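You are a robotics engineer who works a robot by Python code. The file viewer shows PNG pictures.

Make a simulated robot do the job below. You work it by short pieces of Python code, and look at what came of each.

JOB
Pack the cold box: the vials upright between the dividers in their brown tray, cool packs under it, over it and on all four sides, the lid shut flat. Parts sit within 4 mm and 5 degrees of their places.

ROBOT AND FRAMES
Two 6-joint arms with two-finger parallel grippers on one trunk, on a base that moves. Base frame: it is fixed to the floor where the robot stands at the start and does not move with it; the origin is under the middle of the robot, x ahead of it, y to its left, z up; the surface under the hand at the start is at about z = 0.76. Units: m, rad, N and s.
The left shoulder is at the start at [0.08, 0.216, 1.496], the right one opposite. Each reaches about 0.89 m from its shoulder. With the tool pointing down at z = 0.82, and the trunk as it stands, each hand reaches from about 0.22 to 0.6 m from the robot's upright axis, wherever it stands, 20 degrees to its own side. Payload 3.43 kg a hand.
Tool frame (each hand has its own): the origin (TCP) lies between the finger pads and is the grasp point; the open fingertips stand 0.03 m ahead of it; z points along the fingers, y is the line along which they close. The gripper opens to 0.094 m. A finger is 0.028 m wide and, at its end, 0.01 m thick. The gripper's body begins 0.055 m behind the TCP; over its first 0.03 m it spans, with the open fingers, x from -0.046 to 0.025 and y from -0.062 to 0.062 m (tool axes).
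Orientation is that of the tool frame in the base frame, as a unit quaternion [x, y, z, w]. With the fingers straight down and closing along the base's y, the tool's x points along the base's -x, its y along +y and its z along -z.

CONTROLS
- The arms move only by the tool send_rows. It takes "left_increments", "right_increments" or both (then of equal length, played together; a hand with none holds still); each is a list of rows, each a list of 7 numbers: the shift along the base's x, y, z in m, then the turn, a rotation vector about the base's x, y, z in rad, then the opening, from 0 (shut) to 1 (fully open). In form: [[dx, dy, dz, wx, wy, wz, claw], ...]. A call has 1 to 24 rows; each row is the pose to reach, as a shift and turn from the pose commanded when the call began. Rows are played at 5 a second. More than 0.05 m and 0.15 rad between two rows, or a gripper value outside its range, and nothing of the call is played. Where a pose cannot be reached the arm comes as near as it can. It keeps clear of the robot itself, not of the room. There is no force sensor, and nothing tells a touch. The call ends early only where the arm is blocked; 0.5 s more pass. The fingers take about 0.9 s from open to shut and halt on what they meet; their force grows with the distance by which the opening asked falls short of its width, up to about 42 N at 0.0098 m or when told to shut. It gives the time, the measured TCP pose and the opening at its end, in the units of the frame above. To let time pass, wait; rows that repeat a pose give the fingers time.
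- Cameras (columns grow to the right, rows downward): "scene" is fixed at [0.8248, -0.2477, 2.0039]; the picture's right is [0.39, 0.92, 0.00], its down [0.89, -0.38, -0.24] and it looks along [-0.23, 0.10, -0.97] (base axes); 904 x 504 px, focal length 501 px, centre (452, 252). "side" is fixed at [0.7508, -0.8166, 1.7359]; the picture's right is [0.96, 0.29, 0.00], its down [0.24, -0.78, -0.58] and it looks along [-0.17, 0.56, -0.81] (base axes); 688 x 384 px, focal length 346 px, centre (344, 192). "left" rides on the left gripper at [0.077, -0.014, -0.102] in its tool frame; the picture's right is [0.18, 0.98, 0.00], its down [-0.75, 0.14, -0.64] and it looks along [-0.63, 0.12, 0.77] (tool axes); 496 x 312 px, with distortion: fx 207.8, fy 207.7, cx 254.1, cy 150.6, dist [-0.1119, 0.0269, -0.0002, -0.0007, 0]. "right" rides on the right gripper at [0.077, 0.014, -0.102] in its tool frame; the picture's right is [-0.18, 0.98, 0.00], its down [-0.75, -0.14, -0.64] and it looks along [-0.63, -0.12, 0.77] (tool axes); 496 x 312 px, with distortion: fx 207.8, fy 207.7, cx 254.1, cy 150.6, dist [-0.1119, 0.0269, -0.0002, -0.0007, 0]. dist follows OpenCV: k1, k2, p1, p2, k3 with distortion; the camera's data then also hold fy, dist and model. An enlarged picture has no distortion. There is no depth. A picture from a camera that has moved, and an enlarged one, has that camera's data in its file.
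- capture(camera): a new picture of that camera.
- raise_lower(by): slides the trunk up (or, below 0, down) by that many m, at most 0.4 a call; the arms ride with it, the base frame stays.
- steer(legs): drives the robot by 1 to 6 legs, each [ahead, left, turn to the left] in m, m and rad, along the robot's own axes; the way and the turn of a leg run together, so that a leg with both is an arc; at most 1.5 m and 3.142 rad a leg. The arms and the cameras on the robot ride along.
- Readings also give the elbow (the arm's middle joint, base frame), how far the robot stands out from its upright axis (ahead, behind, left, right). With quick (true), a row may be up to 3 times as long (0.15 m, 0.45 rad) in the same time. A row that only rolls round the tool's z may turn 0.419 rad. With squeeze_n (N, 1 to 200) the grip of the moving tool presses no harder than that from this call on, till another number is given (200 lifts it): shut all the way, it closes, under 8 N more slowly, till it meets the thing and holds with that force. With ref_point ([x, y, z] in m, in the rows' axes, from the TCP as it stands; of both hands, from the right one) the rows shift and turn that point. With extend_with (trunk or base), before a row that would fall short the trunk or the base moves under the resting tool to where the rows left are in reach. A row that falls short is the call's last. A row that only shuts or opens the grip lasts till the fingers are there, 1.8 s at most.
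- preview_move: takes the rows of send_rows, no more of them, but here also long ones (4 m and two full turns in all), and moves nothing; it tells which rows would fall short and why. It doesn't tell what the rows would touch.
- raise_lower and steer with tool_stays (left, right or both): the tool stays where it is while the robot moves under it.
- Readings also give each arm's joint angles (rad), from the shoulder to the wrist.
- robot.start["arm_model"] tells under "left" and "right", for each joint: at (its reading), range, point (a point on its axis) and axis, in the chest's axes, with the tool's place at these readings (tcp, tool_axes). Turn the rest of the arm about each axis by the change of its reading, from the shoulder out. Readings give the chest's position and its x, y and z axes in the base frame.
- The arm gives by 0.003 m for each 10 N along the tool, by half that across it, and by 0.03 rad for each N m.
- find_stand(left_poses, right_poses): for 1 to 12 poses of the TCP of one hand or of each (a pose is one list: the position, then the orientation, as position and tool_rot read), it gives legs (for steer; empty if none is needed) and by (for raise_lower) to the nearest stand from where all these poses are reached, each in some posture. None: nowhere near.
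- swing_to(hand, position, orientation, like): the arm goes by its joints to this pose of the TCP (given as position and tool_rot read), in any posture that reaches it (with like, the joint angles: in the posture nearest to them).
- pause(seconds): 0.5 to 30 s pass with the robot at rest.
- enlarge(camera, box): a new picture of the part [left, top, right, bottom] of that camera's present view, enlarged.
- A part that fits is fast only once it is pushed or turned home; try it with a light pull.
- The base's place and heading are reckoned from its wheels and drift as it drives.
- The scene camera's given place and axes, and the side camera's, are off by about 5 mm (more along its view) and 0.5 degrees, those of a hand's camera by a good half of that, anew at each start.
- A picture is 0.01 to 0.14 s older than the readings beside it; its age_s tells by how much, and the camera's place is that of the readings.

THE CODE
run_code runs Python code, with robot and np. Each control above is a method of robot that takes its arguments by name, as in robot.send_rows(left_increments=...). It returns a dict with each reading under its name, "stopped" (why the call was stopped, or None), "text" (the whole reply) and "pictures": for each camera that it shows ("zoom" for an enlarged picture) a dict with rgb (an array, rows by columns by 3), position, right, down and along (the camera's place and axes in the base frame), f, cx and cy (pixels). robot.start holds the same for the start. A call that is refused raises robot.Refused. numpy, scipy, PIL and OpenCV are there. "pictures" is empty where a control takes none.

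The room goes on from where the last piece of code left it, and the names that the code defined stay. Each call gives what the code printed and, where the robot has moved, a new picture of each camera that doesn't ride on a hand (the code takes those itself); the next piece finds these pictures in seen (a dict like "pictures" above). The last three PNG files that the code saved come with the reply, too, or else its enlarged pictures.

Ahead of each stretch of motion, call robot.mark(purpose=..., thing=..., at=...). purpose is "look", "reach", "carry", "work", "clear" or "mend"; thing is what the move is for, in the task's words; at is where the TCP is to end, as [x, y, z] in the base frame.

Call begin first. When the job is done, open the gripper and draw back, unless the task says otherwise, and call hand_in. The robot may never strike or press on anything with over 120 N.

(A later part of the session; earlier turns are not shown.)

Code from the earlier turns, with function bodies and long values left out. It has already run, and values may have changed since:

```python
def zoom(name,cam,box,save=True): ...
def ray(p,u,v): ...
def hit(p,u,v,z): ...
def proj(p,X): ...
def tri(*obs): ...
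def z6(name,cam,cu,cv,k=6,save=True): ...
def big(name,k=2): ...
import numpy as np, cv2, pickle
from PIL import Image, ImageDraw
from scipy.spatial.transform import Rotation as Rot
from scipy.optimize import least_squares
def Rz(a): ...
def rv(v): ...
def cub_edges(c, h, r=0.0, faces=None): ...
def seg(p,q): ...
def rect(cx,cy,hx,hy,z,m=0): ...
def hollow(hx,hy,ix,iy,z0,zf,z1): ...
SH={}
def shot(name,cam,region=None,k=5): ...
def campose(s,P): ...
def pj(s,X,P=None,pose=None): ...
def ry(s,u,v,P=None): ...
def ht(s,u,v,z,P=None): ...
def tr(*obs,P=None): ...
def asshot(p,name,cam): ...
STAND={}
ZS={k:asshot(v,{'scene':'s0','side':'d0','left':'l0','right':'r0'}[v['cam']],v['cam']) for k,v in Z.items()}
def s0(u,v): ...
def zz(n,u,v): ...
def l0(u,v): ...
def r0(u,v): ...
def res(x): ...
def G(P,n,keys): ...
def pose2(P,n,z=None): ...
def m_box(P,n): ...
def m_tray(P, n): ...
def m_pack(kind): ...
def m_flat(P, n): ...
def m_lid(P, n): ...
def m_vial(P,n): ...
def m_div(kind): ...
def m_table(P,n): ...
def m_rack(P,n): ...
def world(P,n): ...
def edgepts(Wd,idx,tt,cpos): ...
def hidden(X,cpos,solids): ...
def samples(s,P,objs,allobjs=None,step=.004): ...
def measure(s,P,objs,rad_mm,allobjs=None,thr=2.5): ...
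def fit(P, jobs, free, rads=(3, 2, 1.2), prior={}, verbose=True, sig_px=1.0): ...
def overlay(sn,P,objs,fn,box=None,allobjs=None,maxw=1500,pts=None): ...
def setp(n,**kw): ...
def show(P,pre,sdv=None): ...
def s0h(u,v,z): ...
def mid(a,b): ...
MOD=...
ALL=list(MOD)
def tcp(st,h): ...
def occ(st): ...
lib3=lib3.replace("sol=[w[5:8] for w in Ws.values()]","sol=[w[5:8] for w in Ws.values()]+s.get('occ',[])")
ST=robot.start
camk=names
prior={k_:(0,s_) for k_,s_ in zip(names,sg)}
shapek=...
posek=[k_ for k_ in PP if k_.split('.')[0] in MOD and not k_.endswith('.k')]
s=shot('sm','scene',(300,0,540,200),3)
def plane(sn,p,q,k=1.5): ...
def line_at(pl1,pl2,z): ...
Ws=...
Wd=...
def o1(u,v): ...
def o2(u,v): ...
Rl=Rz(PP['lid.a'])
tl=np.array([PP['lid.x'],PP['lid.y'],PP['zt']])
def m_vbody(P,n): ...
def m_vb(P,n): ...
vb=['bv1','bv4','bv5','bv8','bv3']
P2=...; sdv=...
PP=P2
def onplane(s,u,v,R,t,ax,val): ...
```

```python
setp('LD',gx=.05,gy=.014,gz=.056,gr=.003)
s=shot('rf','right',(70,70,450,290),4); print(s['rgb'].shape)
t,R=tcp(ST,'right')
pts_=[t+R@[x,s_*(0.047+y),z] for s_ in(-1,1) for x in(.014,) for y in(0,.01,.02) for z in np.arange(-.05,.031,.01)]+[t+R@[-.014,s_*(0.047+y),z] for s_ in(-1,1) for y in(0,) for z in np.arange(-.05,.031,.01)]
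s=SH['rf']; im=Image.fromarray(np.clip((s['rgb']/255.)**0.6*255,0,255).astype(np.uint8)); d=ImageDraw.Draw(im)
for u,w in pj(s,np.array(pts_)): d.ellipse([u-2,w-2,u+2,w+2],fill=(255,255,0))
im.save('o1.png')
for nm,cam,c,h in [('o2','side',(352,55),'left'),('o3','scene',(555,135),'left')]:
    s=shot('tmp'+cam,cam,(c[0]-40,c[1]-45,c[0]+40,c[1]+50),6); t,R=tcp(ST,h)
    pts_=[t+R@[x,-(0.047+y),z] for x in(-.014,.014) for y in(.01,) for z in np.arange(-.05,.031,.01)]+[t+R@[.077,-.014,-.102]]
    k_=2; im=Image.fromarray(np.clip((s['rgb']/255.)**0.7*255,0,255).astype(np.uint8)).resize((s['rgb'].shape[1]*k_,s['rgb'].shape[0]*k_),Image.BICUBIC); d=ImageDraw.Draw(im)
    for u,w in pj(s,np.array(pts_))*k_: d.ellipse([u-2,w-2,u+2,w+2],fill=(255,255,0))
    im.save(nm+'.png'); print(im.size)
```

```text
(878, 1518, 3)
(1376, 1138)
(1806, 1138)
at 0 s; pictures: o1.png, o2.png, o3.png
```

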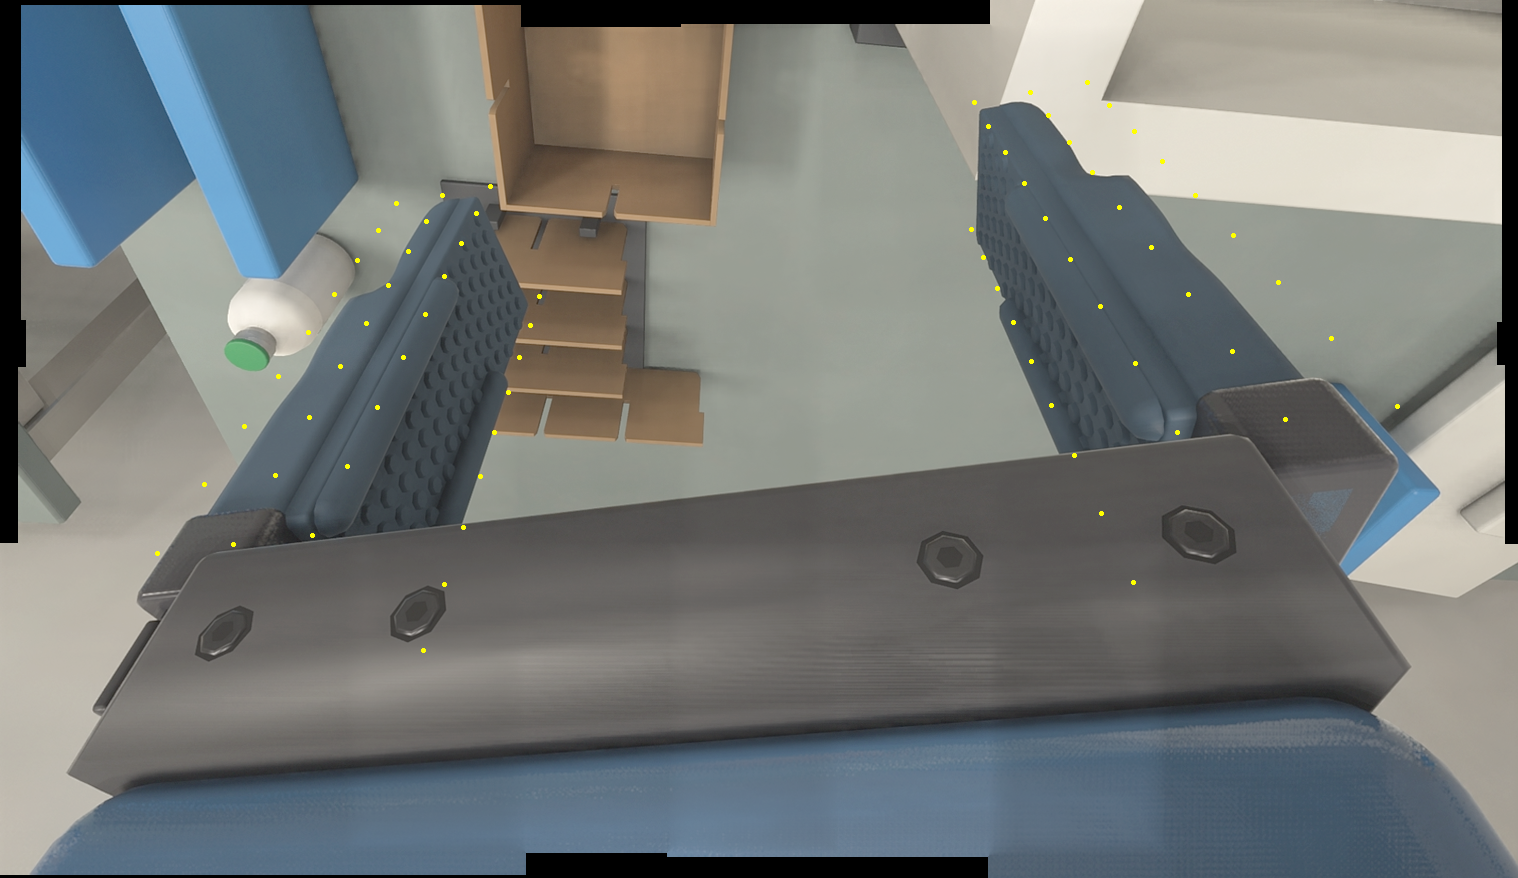

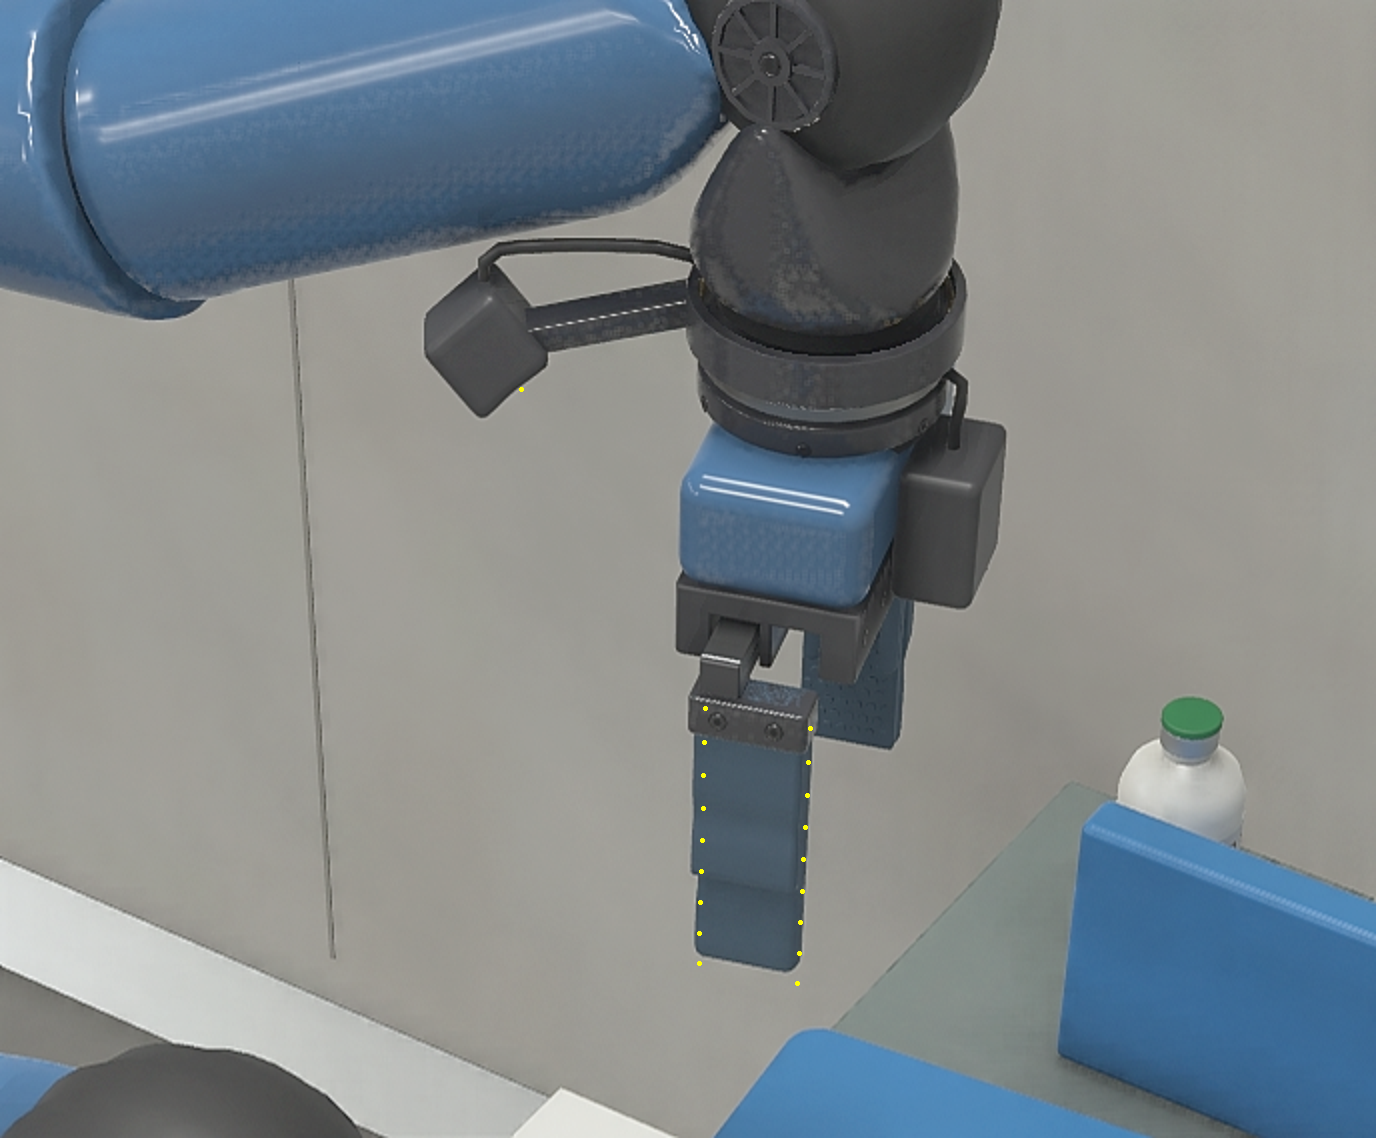

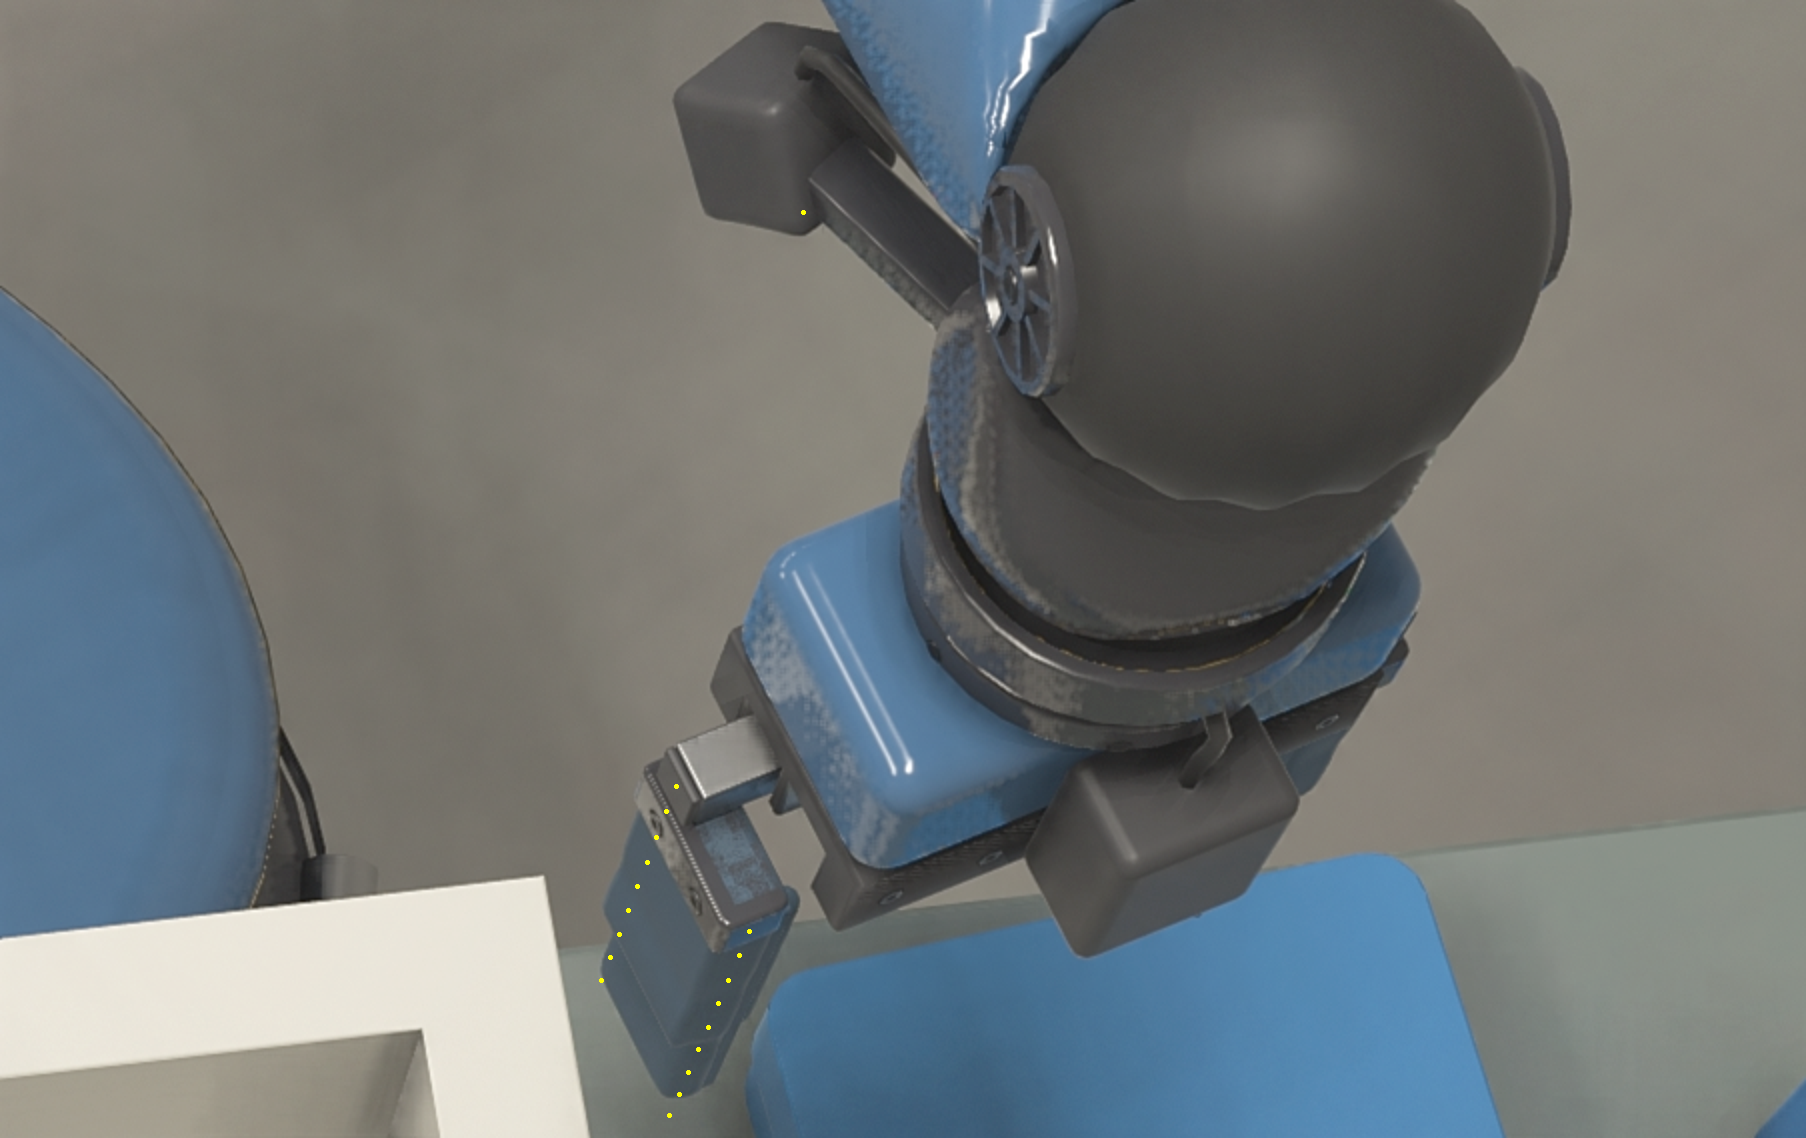

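```python
def gam(a,g=.5): return np.clip((a/255.)**g*255,0,255).astype(np.uint8)
ims=[]
for nm,cam,c in [('ra','right',(193,138)),('rb','right',(322,118)),('la','left',(185,118)),('lb','left',(314,138))]:
    p=z6(nm,cam,*c,k=5,save=False); ZS[nm]=asshot(p,cam[0]+'0',cam); ims.append(cv2.resize(gam(p['rgb']),None,fx=1.5,fy=1.5,interpolation=cv2.INTER_CUBIC))
Image.fromarray(np.vstack([np.hstack(ims[:2]),np.hstack(ims[2:])])).save('o1.png'); print(ims[0].shape)
```

```text
(468, 744, 3)
at 0 s; pictures: o1.png
```

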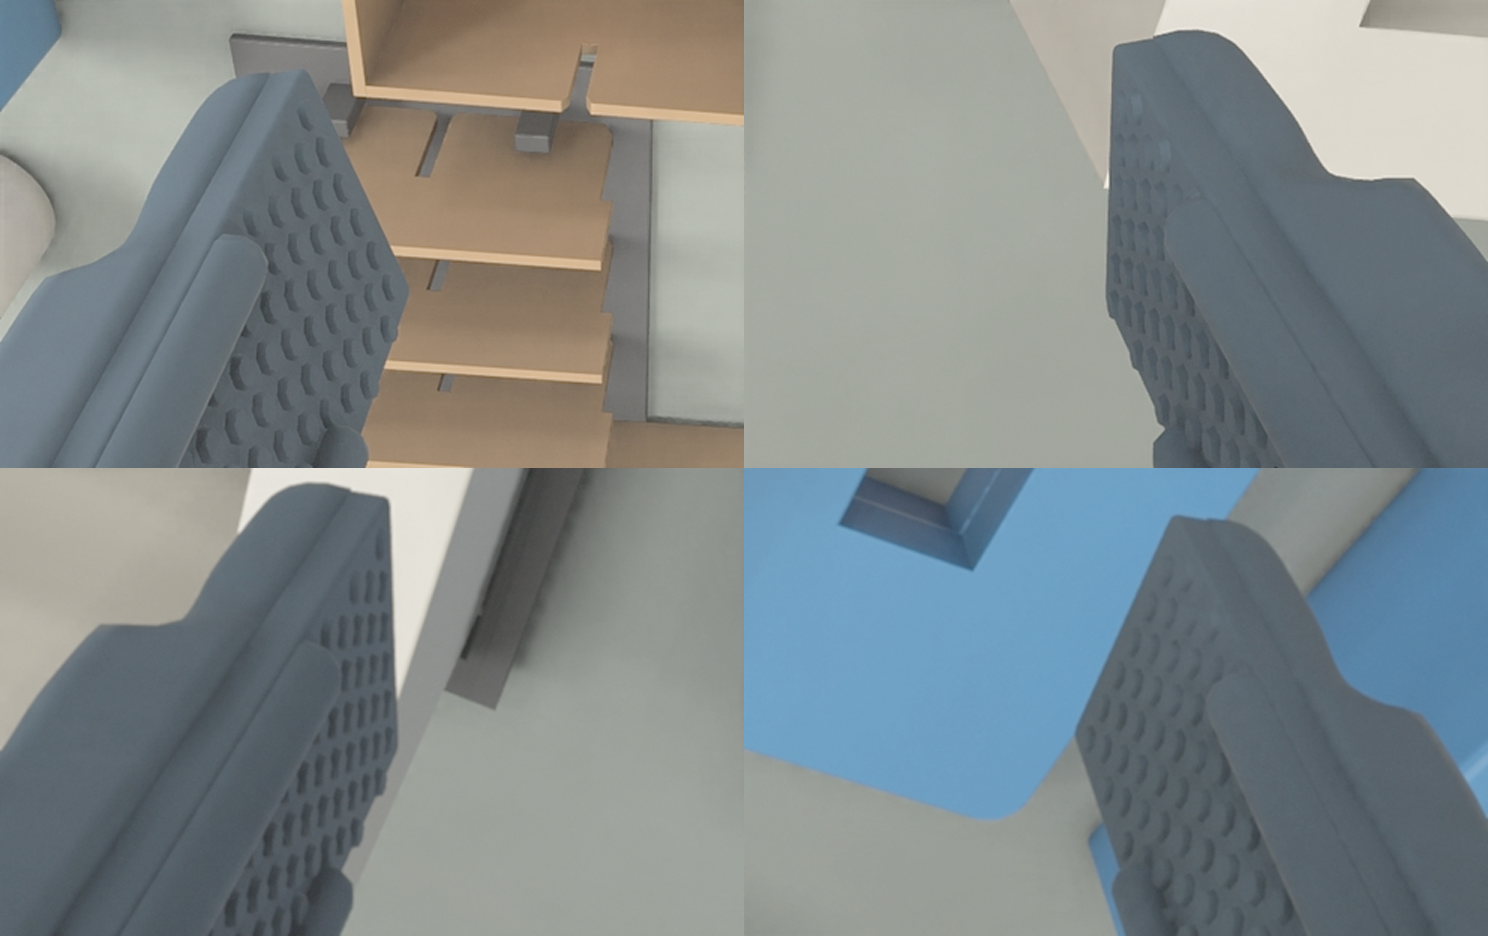

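```python
for h in('left','right'):
    t,R=tcp(ST,h); s=SH[h[0]+'0']; print(h,(s['pos']-t)@R); print((R.T@s['R']).T)
lib3=lib3.replace("def fit(P,jobs,free,rads=(3,2,1.2),prior={},verbose=True,sig_px=1.0):","def fit(P,jobs,free,rads=(3,2,1.2),prior={},verbose=True,sig_px=1.0,extra=None):")
lib3=lib3.replace("""            if split: return r,tag
""","""            if split: return r,tag
            if extra: r.append(extra(Q))
""").replace("w=1/(1+(r/c)**2)/6.","w=1/(1+(r/c)**2)/6.\n            if extra: ne=len(extra(P)); w[-ne:]=1/(1+(r[-ne:]/3)**2)")
exec(lib3)
CT={'left':(np.array([.077,-.014,-.102]),None),'right':(np.array([.077,.014,-.102]),None)}
for h in CT:
    t,R=tcp(ST,h); CT[h]=(CT[h][0],R.T@SH[h[0]+'0']['R'])
FO=[('ra',-1,(305,69),(410,290)),('rb',1,(370,44),(362,303)),('la',-1,(390,30),(398,277)),('lb',1,(428,47),(331,267))]
def extra_f(P):
    r=[]
    for nm,sg_,p1,p2 in FO:
        s=dict(ZS[nm]); s['name']='none'; s['pos'],s['R']=CT[s['cam']]
        X=np.array([[P['FG.x'],sg_*(.047+P['FG.y']),P['FG.z']],[-P['FG.x'],sg_*(.047+P['FG.y']),P['FG.z']]])
        r.append(((pj(s,X,P)-np.array([p1,p2])/1.5)/2.0).ravel())
    return np.concatenate(r)
setp('FG',x=.014,y=.0007,z=.03)
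prior.update({'FG.x':(.014,.0004),'FG.y':(.0007,.0005),'FG.z':(.03,.001),'LD.gx':(.05,.0003),'LD.gy':(.014,.0003),'LD.gz':(.056,.0003)})
def shotk(n,st=.0006,sr=.0008):
    ks=[f'{n}.{i}' for i in range(6)]
    for i,k_ in enumerate(ks): PP.setdefault(k_,0.); prior[k_]=(0,st if i<3 else sr)
    return ks
P1,sdv=fit(PP,[(n,ALL,ALL) for n in ['s0','d0','l0','r0']],camk+shapek+posek+['FG.x','FG.y','FG.z']+shotk('l0')+shotk('r0'),rads=(1.5,1.0,1.0),prior=prior,extra=extra_f,verbose=False)
show(P1,'zt scene side left right l0 r0 FG B T SP PL PS F box tray f1',sdv); print(extra_f(P1))
```

```text
left [ 0.0774 -0.0126 -0.1006]
[[ 0.1846  0.9828  0.0025]
 [-0.7536  0.1432 -0.6416]
 [-0.6309  0.1166  0.767 ]]
right [ 0.0765  0.0143 -0.1025]
[[-0.1839  0.983  -0.0014]
 [-0.7538 -0.1419 -0.6416]
 [-0.6308 -0.1169  0.7671]]
zt {'zt': '0.7594~1.7'}
scene {'0': '0.0049~1.0', '1': '-0.0009~1.4', '2': '-0.0035~2.1', '3': '0.0003~0.8', '4': '0.0065~0.7', '5': '0.0002~1.3'}
side {'0': '0.0011~1.4', '1': '-0.0016~1.3', '2': '-0.0022~2.1', '3': '0.0036~0.6', '4': '-0.0020~0.9', '5': '-0.0056~1.2'}
left {'0': '0.0003~0.3', '1': '-0.0006~0.7', '2': '0.0009~1.4', '3': '-0.0014~1.5', '4': '0.0016~1.4', '5': '0.0025~1.3'}
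right {'0': '0.0006~0.2', '1': '-0.0031~0.6', '2': '0.0050~1.3', '3': '0.0006~1.3', '4': '-0.0005~1.2', '5': '0.0001~1.3'}
l0 {'0': '-0.0000~0.6', '1': '0.0003~0.5', '2': '-0.0002~0.5', '3': '-0.0001~0.8', '4': '0.0001~0.8', '5': '0.0001~0.8'}
r0 {'0': '-0.0001~0.6', '1': '-0.0003~0.5', '2': '0.0002~0.5', '3': '0.0001~0.8', '4': '-0.0000~0.8', '5': '-0.0000~0.8'}
FG {'x': '0.0138~0.2', 'y': '0.0011~0.4', 'z': '0.0295~0.9'}
B {'hx': '0.1042~0.2', 'hy': '0.1558~0.3', 'ix': '0.0761~0.2', 'iy': '0.1277~0.3', 'H': '0.1825~0.5', 'F': '0.0284~0.5'}
T {'hx': '0.1046~0.3', 'hy': '0.0530~0.1', 'w': '0.0030~0.1', 'H': '0.0706~0.4', 'sp': 0.051, 'sw': 0.004, 'sd': 0.025}
SP {'hy': '0.0096~0.1', 'H': '0.1008~0.5', 'r': '0.0037~0.5'}
PL {'hx': '0.1035~0.3'}
PS {'hx': '0.0736~0.2'}
F {'hx': '0.1258~0.3', 'hy': '0.0743~0.3', 'H': '0.0205~0.3', 'r': '0.0011~0.7', 'b': '0.0120~0.2', 'l': '0.0360~0.3', 'w': '0.0399~0.4'}
box {'x': '0.5105~0.8', 'y': '-0.0740~0.5', 'a': '-0.2766~1.4'}
tray {'x': '0.5241~0.9', 'y': '-0.3725~0.7', 'a': '-0.2763~1.7'}
f1 {'x': '0.5799~1.0', 'y': '0.2325~0.8', 'a': '-0.1801~2.2', 'k': 1.0}
[-0.0173 -0.1626 -0.2154  0.2918  0.1093  0.5183  0.2208 -0.5127  0.3314 -0.5084  0.1486  0.8737  0.053  -0.0586 -0.5884 -0.4917]
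at 0 s; pictures: none, as the robot has not moved
```

```python
PP=P1
AM=robot.start['arm_model']
def fk(h,q,full=False):
    m=AM[h]; R=np.eye(3); t=np.zeros(3); pts=[]
    for i in range(7):
        p=np.array(m['point'][i]); a=np.array(m['axis'][i]); pts.append(R@p+t)
        if i==2: continue
        Ri=rv(a/np.linalg.norm(a)*(q[i]-m['at'][i])); t=R@(p-Ri@p)+t; R=R@Ri
    T=R@np.array(m['tcp'])+t; RR=R@np.array(m['tool_axes']).T
    return (T,RR,pts) if full else (T,RR)
def ik(h,p,R,q0=None):
    m=AM[h]; idx=[0,1,3,4,5,6]; rg=np.array(m['range'])[idx]
    best=None
    if q0 is None:
        sh=np.array(m['point'][1]); w=p-R[:,2]*.205-sh; a=np.arctan2(w[1],w[0]); cx=np.arctan2(-R[1,0],-R[0,0]); s=1 if h=='left' else -1
        q7=(cx-a+np.pi)%(2*np.pi)-np.pi
        q0=np.array([np.clip(s*a,-1.8,1.8),.2,0,1.5,0,-1.6,np.clip(q7,-2.99,2.99)])
    def r(x):
        q=np.zeros(7); q[idx]=x; T,RR=fk(h,q); return np.r_[T-p,0.2*cv2.Rodrigues(RR@R.T)[0].ravel()]
    so=least_squares(r,np.clip(np.array(q0)[idx],rg[:,0]+1e-4,rg[:,1]-1e-4),bounds=(rg[:,0],rg[:,1]),xtol=1e-6,max_nfev=40)
    q=np.zeros(7); q[idx]=so.x; return q,np.linalg.norm(so.fun)
A0=PP['box.a']; O0=np.array([PP['box.x'],PP['box.y'],0])
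def TW(x,y,z): return O0+Rz(A0)@np.array([x,y,z])
def WT(p): return (np.array(p)-O0)@Rz(A0)
def ori(cam_az,tilt=0.):
    # cam_az: world azimuth of tool x (camera side); tilt>0: fingers swing toward the camera side
    return Rz(cam_az)@np.diag([1.,-1,-1])@rv([0,tilt,0])
def quat(R): return Rot.from_matrix(R).as_quat()
for n in ALL: print(n,WT([PP[n+'.x'],PP[n+'.y'],0])[:2],round(np.degrees(PP.get(n+'.a',A0)-A0),1))
print(WT([0,0,0]))
for h,p,R in [('right',[PP['dl.x'],PP['dl.y'],.845],ori(A0+np.pi/2)),('left',[PP['lid.x'],PP['lid.y'],.83],ori(PP['lid.a']+np.pi))]:
    r=robot.find_stand(**{h+'_poses':[list(p)+list(quat(R))]}); print(r['text'])
# max reach test by preview
for dx in (0.05,0.1,0.12,0.14,.16):
    r=robot.preview_move(right_increments=[[dx,0,-.1,0,0,0,1]]); print(dx,r['text'])
```

```text
box [0. 0.] 0.0
tray [ 0.0946 -0.2834] 0.0
pl1 [ 0.1285 -0.5327] -0.1
pl2 [0.016  0.4609] 0.0
ps1 [ 0.1579 -0.4488] 1.4
ps2 [0.4072 0.2281] 0.3
f1 [-0.0169  0.3138] 5.5
f2 [-0.0181  0.3142] 4.5
lid [0.3846 0.3936] -10.1
table [ 0.205  -0.0005] -0.0
rack [ 0.3056 -0.3305] 0.0
dl [ 0.3657 -0.3305] 90.0
v1 [-0.0502 -0.4964] 0.0
v2 [-0.0844 -0.416 ] 0.0
v3 [-0.0944 -0.2504] 0.0
v4 [ 0.2919 -0.4775] 0.0
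v5 [0.3551 0.1573] 0.0
v6 [-0.0898  0.539 ] 0.0
v7 [0.0521 0.5311] 0.0
v8 [0.1352 0.5484] 0.0
d1 [ 0.2455 -0.3305] 90.0
d2 [ 0.2856 -0.3305] 90.0
d3 [ 0.3256 -0.3305] 90.0
[-0.5113 -0.0682  0.    ]
legs: [[0.15, -0.15, 0.0], [0.0, 0.0, 0.524]]
by: -0.2
legs: [[0.225, 0.075, 0.0], [0.0, 0.0, -0.524]]
by: -0.3
0.05 every row is in reach
0.1 every row is in reach
0.12 every row is in reach
0.14 every row is in reach
0.16 right hand would fall short: row 1 (row 1: the arm is stretched; short by 0.018 m and 0.0 rad; the last pose is in reach with the trunk moved by -0.05 m; with extend_with the robot looks for a place from which the rows are in reach)
at 0 s; pictures: scene, side
```

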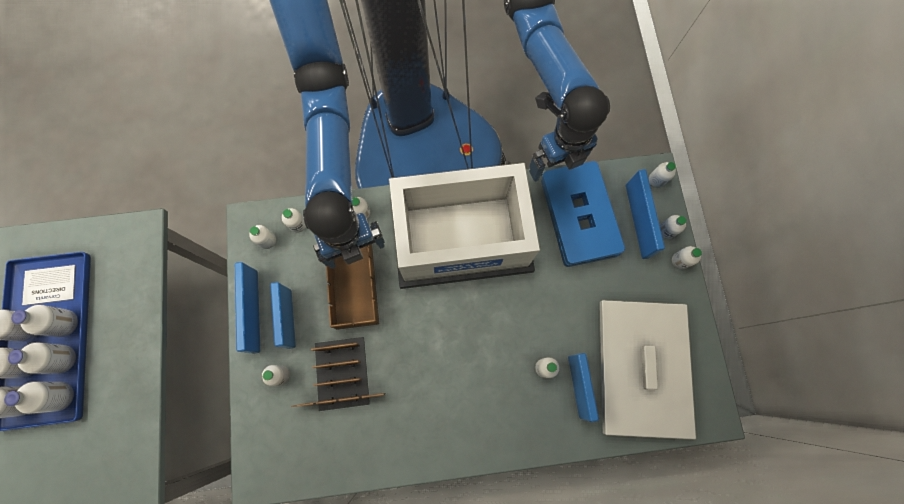

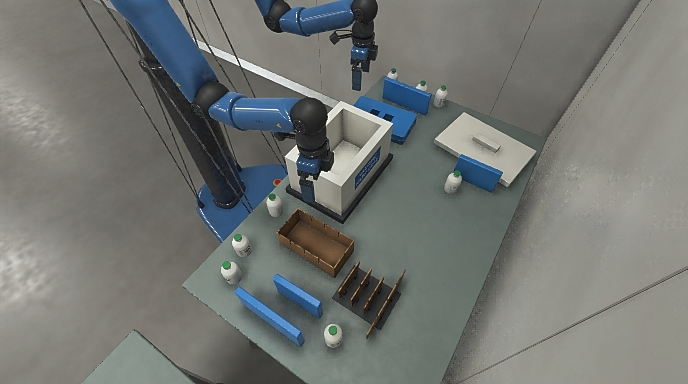

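```python
tL,RL=tcp(ST,'left')
def m_camh(P,n):
    c=np.array(G(P,n,'cx cy cz')); h=G(P,n,'hx hy hz'); R=RL@CT['left'][1]; t=tL+RL@CT['left'][0]
    return R,t,cub_edges(c,h,.002),[]
def m_mot(P,n):
    c=np.array(G(P,n,'cx cy cz')); h=G(P,n,'hx hy hz'); return RL,tL,cub_edges(c,h,.002),[]
def m_body(P,n):
    c=np.array(G(P,n,'cx cy cz')); h=G(P,n,'hx hy hz'); return RL,tL,cub_edges(c,h,.001),[]
MOD['camh']=m_camh; MOD['mot']=m_mot; MOD['body']=m_body
setp('camh',cx=0,cy=0,cz=-.014,hx=.013,hy=.012,hz=.011); setp('mot',cx=-.035,cy=0,cz=-.094,hx=.011,hy=.018,hz=.021); setp('body',cx=0,cy=0,cz=-.066,hx=.025,hy=.05,hz=.011)
def sv(u,v): return ('tmpside',u/2,v/2)
def ss(u,v): return ('tmpscene',u/2,v/2)
for nm,a_,b_ in [('mot top corner',(968,486),(1135,860)),('mot top far corner',(1005,428),(1298,797)),('mot bottom corner',(965,607),(1085,957)),('rail corner bottom',(853,683),(838,930)),('rail corner top',(857,615),(862,873)),('cam corner',(425,325),(676,97)),('cam corner2',(487,292),(768,108)),('cam corner3',(482,417),(803,235))]:
    X,e=tr(sv(*a_),ss(*b_)); print(nm,(X-tL)@RL,e)
P2,sdv=fit(PP,[(n,['camh'],[]) for n in ['tmpside','tmpscene']],[k_ for k_ in PP if k_.startswith('camh.')],rads=(4,3,2,1.5,1)); show(P2,'camh',sdv); PP=P2
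W_=world(PP,'camh'); print(np.unique(np.round((W_[0]-tL)@RL,3),axis=0))
overlay('tmpside',PP,['camh','mot','body'],'o2.png',box=(150,80,550,400)); overlay('tmpscene',PP,['camh','mot','body'],'o3.png',box=(280,0,750,500))
```

```text
mot top corner [-0.0417 -0.011  -0.0941] [0.5, 0.5]
mot top far corner [-0.0432  0.0171 -0.0943] [0.5, 0.5]
mot bottom corner [-0.0435 -0.0119 -0.0609] [0.3, 0.3]
rail corner bottom [-0.0224 -0.0448 -0.0557] [0.0, 0.0]
rail corner top [-0.0218 -0.0442 -0.0751] [0.5, 0.5]
cam corner [ 0.0937 -0.0322 -0.1244] [1.8, 1.8]
cam corner2 [ 0.0818 -0.0226 -0.1306] [0.4, 0.4]
cam corner3 [ 0.0849 -0.0077 -0.0857] [4.8, 4.8]
tmpside/camh:24:0.29 tmpscene/camh:23:0.22
camh {'cx': '-0.0001~0.6', 'cy': '0.0023~0.8', 'cz': '-0.0146~0.5', 'hx': '0.0113~0.4', 'hy': '0.0121~0.5', 'hz': '0.0118~0.3'}
[[ 0.069 -0.022 -0.114]
 [ 0.081 -0.024 -0.129]
 [ 0.084 -0.025 -0.101]
 [ 0.085 -0.006 -0.129]
 [ 0.088 -0.007 -0.101]
 [ 0.096 -0.027 -0.116]
 [ 0.1   -0.009 -0.116]]
at 0 s; pictures: o2.png, o3.png
```

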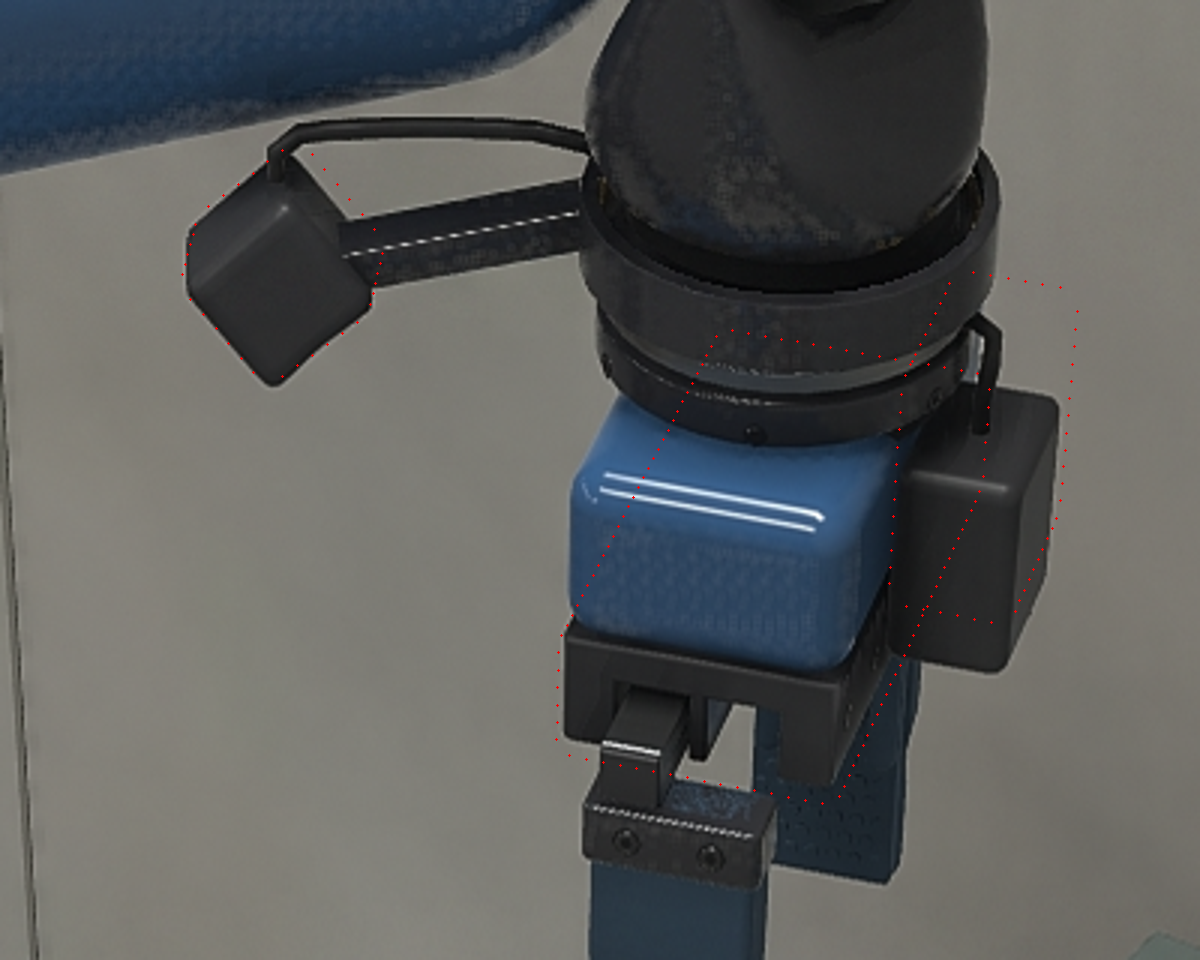

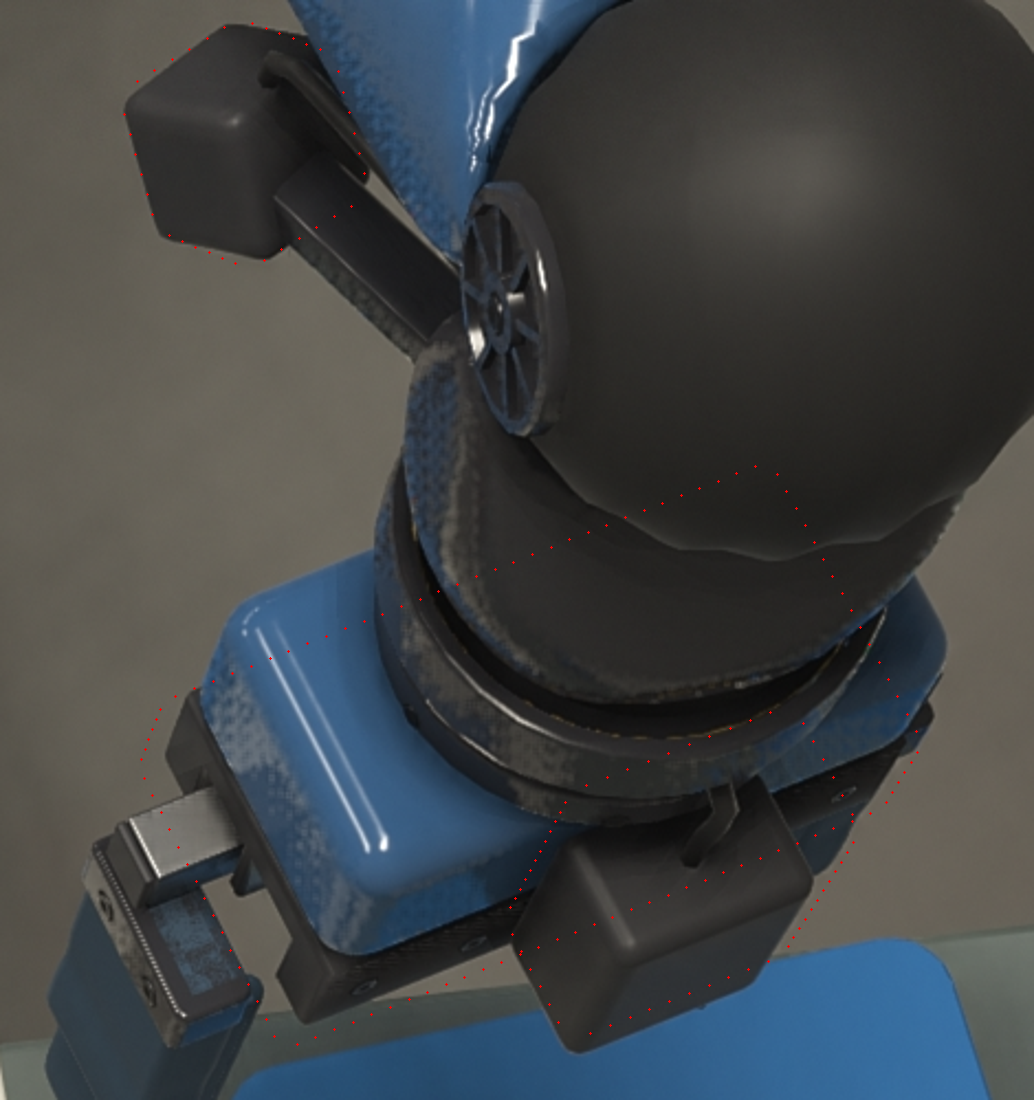

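```python
lib4=r'''
D2R=np.pi/180
def SR(s): return Rz(s[3])@np.diag([1.,-1,-1])@rv([0,s[4],0])@rv([s[5],0,0])
def toS(p,R,g,az0):
    M=R@np.eye(3); e=Rot.from_matrix(R@np.diag([1.,-1,-1])).as_euler('ZYX')
    az=e[0]+2*np.pi*np.round((az0-e[0])/(2*np.pi)); return np.r_[p,az,-e[1],e[2],g]
def boxpts(c,h,d=.006):
    ax=[np.linspace(-a,a,max(2,int(np.ceil(2*a/d))+1)) for a in h]; g=np.stack(np.meshgrid(*ax,indexing='ij'),-1).reshape(-1,3)
    return g[np.any(np.abs(np.abs(g)-np.array(h))<1e-9,1)]+np.array(c)
_tip=boxpts((0,.005,.0165),(.0142,.005,.0135),.004); _thk=np.vstack([boxpts((0,.0077,-.026),(.015,.0077,.029),.005),boxpts((0,.008,-.06),(.012,.008,.008))])
_a=np.linspace(0,2*np.pi,36,endpoint=False)
_ring=np.vstack([np.c_[.038*np.cos(_a),.038*np.sin(_a),0*_a+z] for z in np.arange(-.17,-.105,.008)])
_sp=Rot.random(200,random_state=1).apply([0,0,.054])+[0,0,-.205]
_body=np.vstack([boxpts((0,0,-.082),(.025,.047,.027)),boxpts((-.034,0,-.077),(.012,.017,.02)),_ring,_sp])
def handpts(h,w):
    cam=boxpts((0,.001,-.0146),(.0125,.0125,.0125),.005)@CT[h][1].T+CT[h][0]; arm=np.array([CT[h][0]*[1,1,0]*k+[0,0,-.112] for k in np.linspace(.4,1,8)])
    return {'tip':np.vstack([(_tip+[0,w/2,0])*[1,s,1] for s in(-1,1)]),'fing':np.vstack([(_thk+[0,w/2,0])*[1,s,1] for s in(-1,1)]),'body':_body,'cam':np.vstack([cam,arm])}
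def sdbox(Y,c,h):
    q=np.abs(Y-np.array(c))-np.array(h); return np.linalg.norm(np.maximum(q,0),axis=1)+np.minimum(q.max(1),0)
def solids(P,n):
    R,t,E,S=MOD[n](P,n)
    if n[0]=='v': return R,t,'vial'
    if n=='table': S=[((0,0,-.015),(P['table.hx'],P['table.hy'],.015))]
    if n=='rack': S=[((0,0,.006),(P['rack.hx'],P['rack.hy'],.006))]
    if n[0]=='p': S=[(c,np.array(h)+.001) for c,h in S]
    if n[0]=='f':
        hx,hy,H,b,l,w=G(P,'F','hx hy H b l w'); S=[((0,0,H/2),(b,hy,H/2))]+[((s*(hx+b+l)/2,0,H/2),((hx-b-l)/2,hy,H/2)) for s in(-1,1)]+[((0,s*(hy+w/2)/2,H/2),(hx,(hy-w/2)/2,H/2)) for s in(-1,1)]
    if n=='lid': S=[(c,np.array(h)+.001) for c,h in S]+[((0,0,.006),(.126,.0745,.006))]
    if n=='box': S=S+[((0,0,.01),(P['B.hx']+.014,P['B.hy']+.014,.01))]
    return R,t,S
VPROF=[(.023,0,.064),(.019,.064,.069),(.013,.069,.073),(.0112,.073,.09)]
def sdf(X,sol):
    R,t,S=sol; Y=(X-t)@R
    if isinstance(S,str):
        r=np.hypot(Y[:,0],Y[:,1]); Y2=np.c_[r,0*r,Y[:,2]]
        return np.min([sdbox(Y2,(0,0,(a+b)/2),(rr,1,(b-a)/2)) for rr,a,b in VPROF],0)
    return np.min([sdbox(Y,c,h) for c,h in S],0)
def objpts(P,n):
    R,t,S=solids(P,n)
    if isinstance(S,str): Y=np.vstack([np.c_[rr*np.cos(_a),rr*np.sin(_a),0*_a+z] for rr,a,b in VPROF for z in np.linspace(a,b,2+int((b-a)/.008))])
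    else: Y=np.vstack([boxpts(c,h,.008) for c,h in S])
    return Y@R.T+t
def W(p,az=None,tilt=None,lean=None,g=None,v=.23,b=0.03,w=.7,hold=0):
    return dict(p=None if p is None else np.array(p,float),az=az,tilt=tilt,lean=lean,g=g,v=v,b=b,w=w,hold=hold)
def dense(s0,wps):
    S=[np.array(s0,float)]
    for w in wps:
        s=S[-1].copy()
        if w['p'] is not None: s[:3]=w['p']
        for i,k in((3,'az'),(4,'tilt'),(5,'lean'),(6,'g')):
            if w[k] is not None: s[i]=w[k]
        S.append(s)
    L=[np.linalg.norm((S[i+1]-S[i])[:3]) for i in range(len(wps))]; out=[S[0]]; lim=[]
    fr=[(0,0)]+[(0,0) if min(L[i],L[i+1])<1e-6 or wps[i]['hold'] else (min(wps[i]['b']/L[i],.5),min(wps[i]['b']/L[i+1],.5)) for i in range(len(wps)-1)]+[(0,0)]
    for i,w in enumerate(wps):
        a,b=fr[i][1],1-fr[i+1][0]; d=S[i+1]-S[i]
        if b>a+1e-9:
            for u in np.linspace(a,b,41)[1:]: out.append(S[i]+d*u); lim.append((w['v'],w['w']))
        if fr[i+1][0]>0:
            A=S[i]+d*b; B=S[i+1]; C=S[i+1]+(S[i+2]-S[i+1])*fr[i+1][1]
            for u in np.linspace(0,1,21)[1:]: out.append((1-u)**2*A+2*u*(1-u)*B+u*u*C); lim.append((w['v']+(wps[i+1]['v']-w['v'])*u,w['w']))
    return np.array(out),np.array(lim)
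def timed(s0,wps,acc=.55):
    rows=[]; grp=[]; s=np.array(s0,float)
    for j,w in enumerate(wps):
        grp.append(w)
        if w['hold'] or j==len(wps)-1 or w['p'] is None or wps[j+1]['p'] is None:
            if len(grp)==1 and all(grp[0][k] is None for k in('p','az','tilt','lean')):
                s=s.copy(); s[6]=s[6] if w['g'] is None else w['g']; rows.append(s)
            else:
                X,lim=dense(s,grp); d=np.diff(X,axis=0); dp=np.linalg.norm(d[:,:3],axis=1); da=np.linalg.norm(d[:,3:6],axis=1)
                ds=np.maximum(np.maximum(dp,da*.33),1e-9); vm=ds/np.maximum(np.maximum(np.maximum(dp/lim[:,0],da/lim[:,1]),np.abs(d[:,6])/.1),1e-9)
                v=np.r_[0,np.minimum(vm[:-1],vm[1:]),0]
                for i in range(len(ds)): v[i+1]=min(v[i+1],np.sqrt(v[i]**2+2*acc*ds[i]))
                for i in range(len(ds))[::-1]: v[i]=min(v[i],np.sqrt(v[i+1]**2+2*acc*ds[i]))
                T=np.r_[0,np.cumsum(ds/np.maximum((v[1:]+v[:-1])/2,1e-6))]; n=max(1,int(np.ceil(T[-1]/.2-1e-6)))
                tt=np.arange(1,n+1)/n*T[-1]; rows+=list(np.stack([np.interp(tt,T,X[:,k]) for k in range(7)],1)); s=X[-1]
            rows+=[s]*max(0,w['hold']-1); grp=[]
    return np.array(rows)
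def chest():
    Rc=np.array(ST['chest axes']).T; return np.array(ST['chest position']),Rc
def check(h,rows,s0=None,skip=(),dz=0.,thr=.012,wfix=None,doik=True,ch=None,quiet=False):
    s0=CMD[h] if s0 is None else s0; X=np.vstack([s0,rows]); X=np.vstack([X[i]+(X[i+1]-X[i])*u for i in range(len(X)-1) for u in(.34,.67,1)])
    held=HELD.get(h); others=[n for n in ALL if n not in skip and (held is None or n!=held['n'])]; sol={n:solids(PP,n) for n in others}; res={}
    o='left' if h=='right' else 'right'; oh=np.vstack(list(handpts(o,CMD[o][6]).values()))[::7]@SR(CMD[o]).T+CMD[o][:3]
    for j,s in enumerate(X):
        R=SR(s); w=wfix if wfix is not None else (max(s[6],held['w']) if held else s[6]); parts=handpts(h,w)
        if held: parts['held']=held['pts']
        for k,Y in parts.items():
            Y=Y@R.T+s[:3]
            for n,so in sol.items():
                if n!='table' and np.linalg.norm((so[1]-s[:3])[:2])>.42: continue
                d=sdf(Y,so).min()
                if d<thr and d<res.get((k,n),(9,))[0]: res[(k,n)]=(d,j//3)
            d=np.linalg.norm(Y[::9,None]-oh[None],axis=2).min() if np.linalg.norm(s[:3]-CMD[o][:3])<.35 else 1
            if d<.04 and d<res.get((k,'otherhand'),(9,))[0]: res[(k,'otherhand')]=(d,j//3)
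    msg=f'{h}: {len(rows)} rows; '+', '.join(f'{k}-{n} {d*1000:.1f}@{j}' for (k,n),(d,j) in res.items())
    if doik:
        cp,Rc=chest() if ch is None else ch; cp=cp+[0,0,dz]; q=None; Q=[]; E=[]; ex=[]
        for s in rows:
            q,e=ik(h,(s[:3]-cp)@Rc,Rc.T@SR(s),q); Q.append(q); E.append(e); pts=fk(h,q,True)[2]; ex.append(np.linalg.norm(pts[5]-pts[1]))
        Q=np.array(Q); msg+=f'\n   ik err {max(E)*1000:.1f}@{np.argmax(E)} ext {min(ex):.3f}..{max(ex):.3f} q6 min {Q[:,5].min():.3f}@{Q[:,5].argmin()} q7 {Q[:,6].min():.2f}..{Q[:,6].max():.2f} q5 {Q[:,4].min():.2f}..{Q[:,4].max():.2f} q1 {Q[:,0].min():.2f}..{Q[:,0].max():.2f} q2 {Q[:,1].min():.2f}'
    if not quiet: print(msg)
    return res
def incs(h,rows):
    A=Rz(PP.get(CUR+'.a',0.)) if CUR else np.eye(3); s0=CMD[h]; R0=SR(s0)
    return [[*map(float,(s[:3]-s0[:3])@A),*map(float,Rot.from_matrix(SR(s)@R0.T).as_rotvec()@A),float(np.clip(s[6]/.094,0,1))] for s in rows]
def b2w(p,R=None):
    if not CUR: return (np.array(p),R) if R is not None else np.array(p)
    A=Rz(PP.get(CUR+'.a',0.)); o=np.r_[STAND[CUR][:2],0]; q=A@(np.array(p)-o)+o+[PP.get(CUR+'.x',0.),PP.get(CUR+'.y',0.),0]
    return (q,A@R) if R is not None else q
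def meas(h):
    p,R=b2w(*tcp(ST,h)); return toS(p,R,ST[h+'_gripper_width'],CMD[h][3])
def report():
    for h in('left','right'):
        m=meas(h); print(h,'T',WT(m[:3]),'az',round((m[3]-A0)/D2R,1),'tilt',round(m[4]/D2R,1),'w',round(m[6],4),'| read-cmd mm/mrad',np.round((m-CMD[h])[:6]*1000,1))
    print('t',ST['t'],'chest z',ST['chest position'][2],'stopped:',ST['stopped'])
def pad(R):
    n=max(len(r) for r in R.values()); return {h:np.vstack([r]+[r[-1:]]*(n-len(r))) for h,r in R.items()}
def preview(**R):
    R=pad(R); return robot.preview_move(**{h+'_increments':incs(h,r[:24]) for h,r in R.items()})['text']
def play(squeeze=None,**R):
    global ST
    R=pad(R); n=len(next(iter(R.values()))); k=int(np.ceil(n/24))
    for idx in np.array_split(np.arange(n),k):
        kw={h+'_increments':incs(h,r[idx]) for h,r in R.items()}
        if squeeze is not None: kw['squeeze_n']=squeeze
        ST=robot.send_rows(**kw)
        for h,r in R.items(): CMD[h]=r[idx[-1]].copy()
        LOG.append(({h:CMD[h].copy() for h in CMD},{h:meas(h) for h in CMD},ST['text']))
        if ST['stopped']: print(ST['text']); report(); raise RuntimeError('stopped: '+str(ST['stopped']))
    report()
def mark(purpose,thing,at): robot.mark(purpose=purpose,thing=thing,at=[round(float(a),4) for a in at[:3]])
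def objpose(n,P=None):
    R,t=MOD[n](PP if P is None else P,n)[:2]; return R,t
def setpose(n,R,t):
    a=np.arctan2(R[1,0],R[0,0]); a+=2*np.pi*np.round((PP.get(n+'.a',a)-a)/(2*np.pi))
    for _ in range(3):
        r=Rot.from_matrix(Rz(a).T@R).as_rotvec(); a+=r[2]
    PP.pop(n+'.k',None); setp(n,x=t[0],y=t[1],z=t[2],a=a,rx=r[0],ry=r[1])
def attach(h,n,w,s=None):
    s=CMD[h] if s is None else s; R=SR(s); Ro,to=objpose(n)
    HELD[h]=dict(n=n,w=w,R=R.T@Ro,t=(to-s[:3])@R,pts=(objpts(PP,n)-s[:3])@R)
def sync(h,s=None):
    s=CMD[h] if s is None else s; H=HELD[h]; R=SR(s); setpose(H['n'],R@H['R'],R@H['t']+s[:3])
def tool_for(h,Ro,to,az0=None):
    H=HELD[h]; R=Ro@H['R'].T; return toS(to-R@H['t'],R,CMD[h][6],CMD[h][3] if az0 is None else az0)
def WS(s,dz=0,**kw): return W(s[:3]+[0,0,dz],az=s[3],tilt=s[4],lean=s[5],**kw)
def grasp(pt,az,tilt=0.,g=0.):
    # pt: where the middle of the fingertips is to be
    s=np.r_[0,0,0,az,tilt,0,g]; s[:3]=np.array(pt)-SR(s)[:,2]*.03; return s
'''
exec(lib4)
def m_vial(P,n):
    r,H=G(P,'V','r H'); R,t=pose2(P,n); a=np.linspace(0,2*np.pi,25); r=r*1.006
    E=[seg((r*np.cos(a[i]),r*np.sin(a[i]),H),(r*np.cos(a[i+1]),r*np.sin(a[i+1]),H)) for i in range(24)]
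    return R,t,E,[((0,0,.035),(.018,.018,.035))]
for i in range(1,9): MOD[f'v{i}']=m_vial; PP[f'v{i}.a']=0.
HELD={}; LOG=[]; CUR=None
CMD={h:toS(*tcp(ST,h),.094,np.pi) for h in('left','right')}; print(CMD)
s=np.array([0,0,0,1.,.3,-.2,0]); print(toS(s[:3],SR(s),0,1.))
ZT=PP['zt']; RIM=ZT+PP['B.H']; FLOOR=ZT+PP['B.F']; print(ZT,RIM,FLOOR)
sb=solids(PP,'box')
for tl_ in (8,9,10,11,12,13):
  for off in (0,.002,-.002):
    s=grasp(TW(off,0,FLOOR+.0205-.013),A0+np.pi,tl_*D2R); R=SR(s); hp=handpts('left',.034)
    print(tl_,off,{k:round(min(sdf(Y@R.T+s[:3]+[0,0,dz],sb).min() for dz in np.arange(0,.1,.005))*1000,1) for k,Y in hp.items()})
```

```text
{'left': array([ 0.5139,  0.1371,  1.0466,  3.1416, -0.    , -0.002 ,  0.094 ]), 'right': array([ 0.5219, -0.3193,  1.046 ,  3.1416, -0.    ,  0.002 ,  0.094 ])}
[ 0.   0.   0.   1.   0.3 -0.2  0. ]
0.7594349776574324 0.9419671115967653 0.7878736121639597
8 0 {'tip': np.float64(5.5), 'fing': np.float64(32.1), 'body': np.float64(12.9), 'cam': np.float64(0.1)}
8 0.002 {'tip': np.float64(5.5), 'fing': np.float64(32.1), 'body': np.float64(10.9), 'cam': np.float64(2.1)}
8 -0.002 {'tip': np.float64(5.5), 'fing': np.float64(32.1), 'body': np.float64(14.9), 'cam': np.float64(-0.8)}
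9 0 {'tip': np.float64(5.3), 'fing': np.float64(31.8), 'body': np.float64(10.8), 'cam': np.float64(2.7)}
9 0.002 {'tip': np.float64(5.3), 'fing': np.float64(31.8), 'body': np.float64(8.8), 'cam': np.float64(4.7)}
9 -0.002 {'tip': np.float64(5.3), 'fing': np.float64(31.8), 'body': np.float64(12.8), 'cam': np.float64(0.9)}
10 0 {'tip': np.float64(5.0), 'fing': np.float64(31.5), 'body': np.float64(8.8), 'cam': np.float64(5.5)}
10 0.002 {'tip': np.float64(5.0), 'fing': np.float64(31.5), 'body': np.float64(6.8), 'cam': np.float64(7.5)}
10 -0.002 {'tip': np.float64(5.0), 'fing': np.float64(31.5), 'body': np.float64(10.8), 'cam': np.float64(3.7)}
11 0 {'tip': np.float64(4.8), 'fing': np.float64(31.1), 'body': np.float64(6.7), 'cam': np.float64(8.4)}
11 0.002 {'tip': np.float64(4.8), 'fing': np.float64(31.1), 'body': np.float64(4.7), 'cam': np.float64(10.3)}
11 -0.002 {'tip': np.float64(4.8), 'fing': np.float64(31.1), 'body': np.float64(8.7), 'cam': np.float64(6.6)}
12 0 {'tip': np.float64(4.5), 'fing': np.float64(30.8), 'body': np.float64(4.7), 'cam': np.float64(11.3)}
12 0.002 {'tip': np.float64(4.5), 'fing': np.float64(30.8), 'body': np.float64(2.7), 'cam': np.float64(13.1)}
12 -0.002 {'tip': np.float64(4.5), 'fing': np.float64(30.8), 'body': np.float64(6.7), 'cam': np.float64(9.4)}
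13 0 {'tip': np.float64(4.3), 'fing': np.float64(30.4), 'body': np.float64(2.7), 'cam': np.float64(14.1)}
13 0.002 {'tip': np.float64(4.3), 'fing': np.float64(30.4), 'body': np.float64(0.7), 'cam': np.float64(16.0)}
13 -0.002 {'tip': np.float64(4.3), 'fing': np.float64(30.4), 'body': np.float64(4.7), 'cam': np.float64(12.3)}
at 0 s; pictures: none, as the robot has not moved
```

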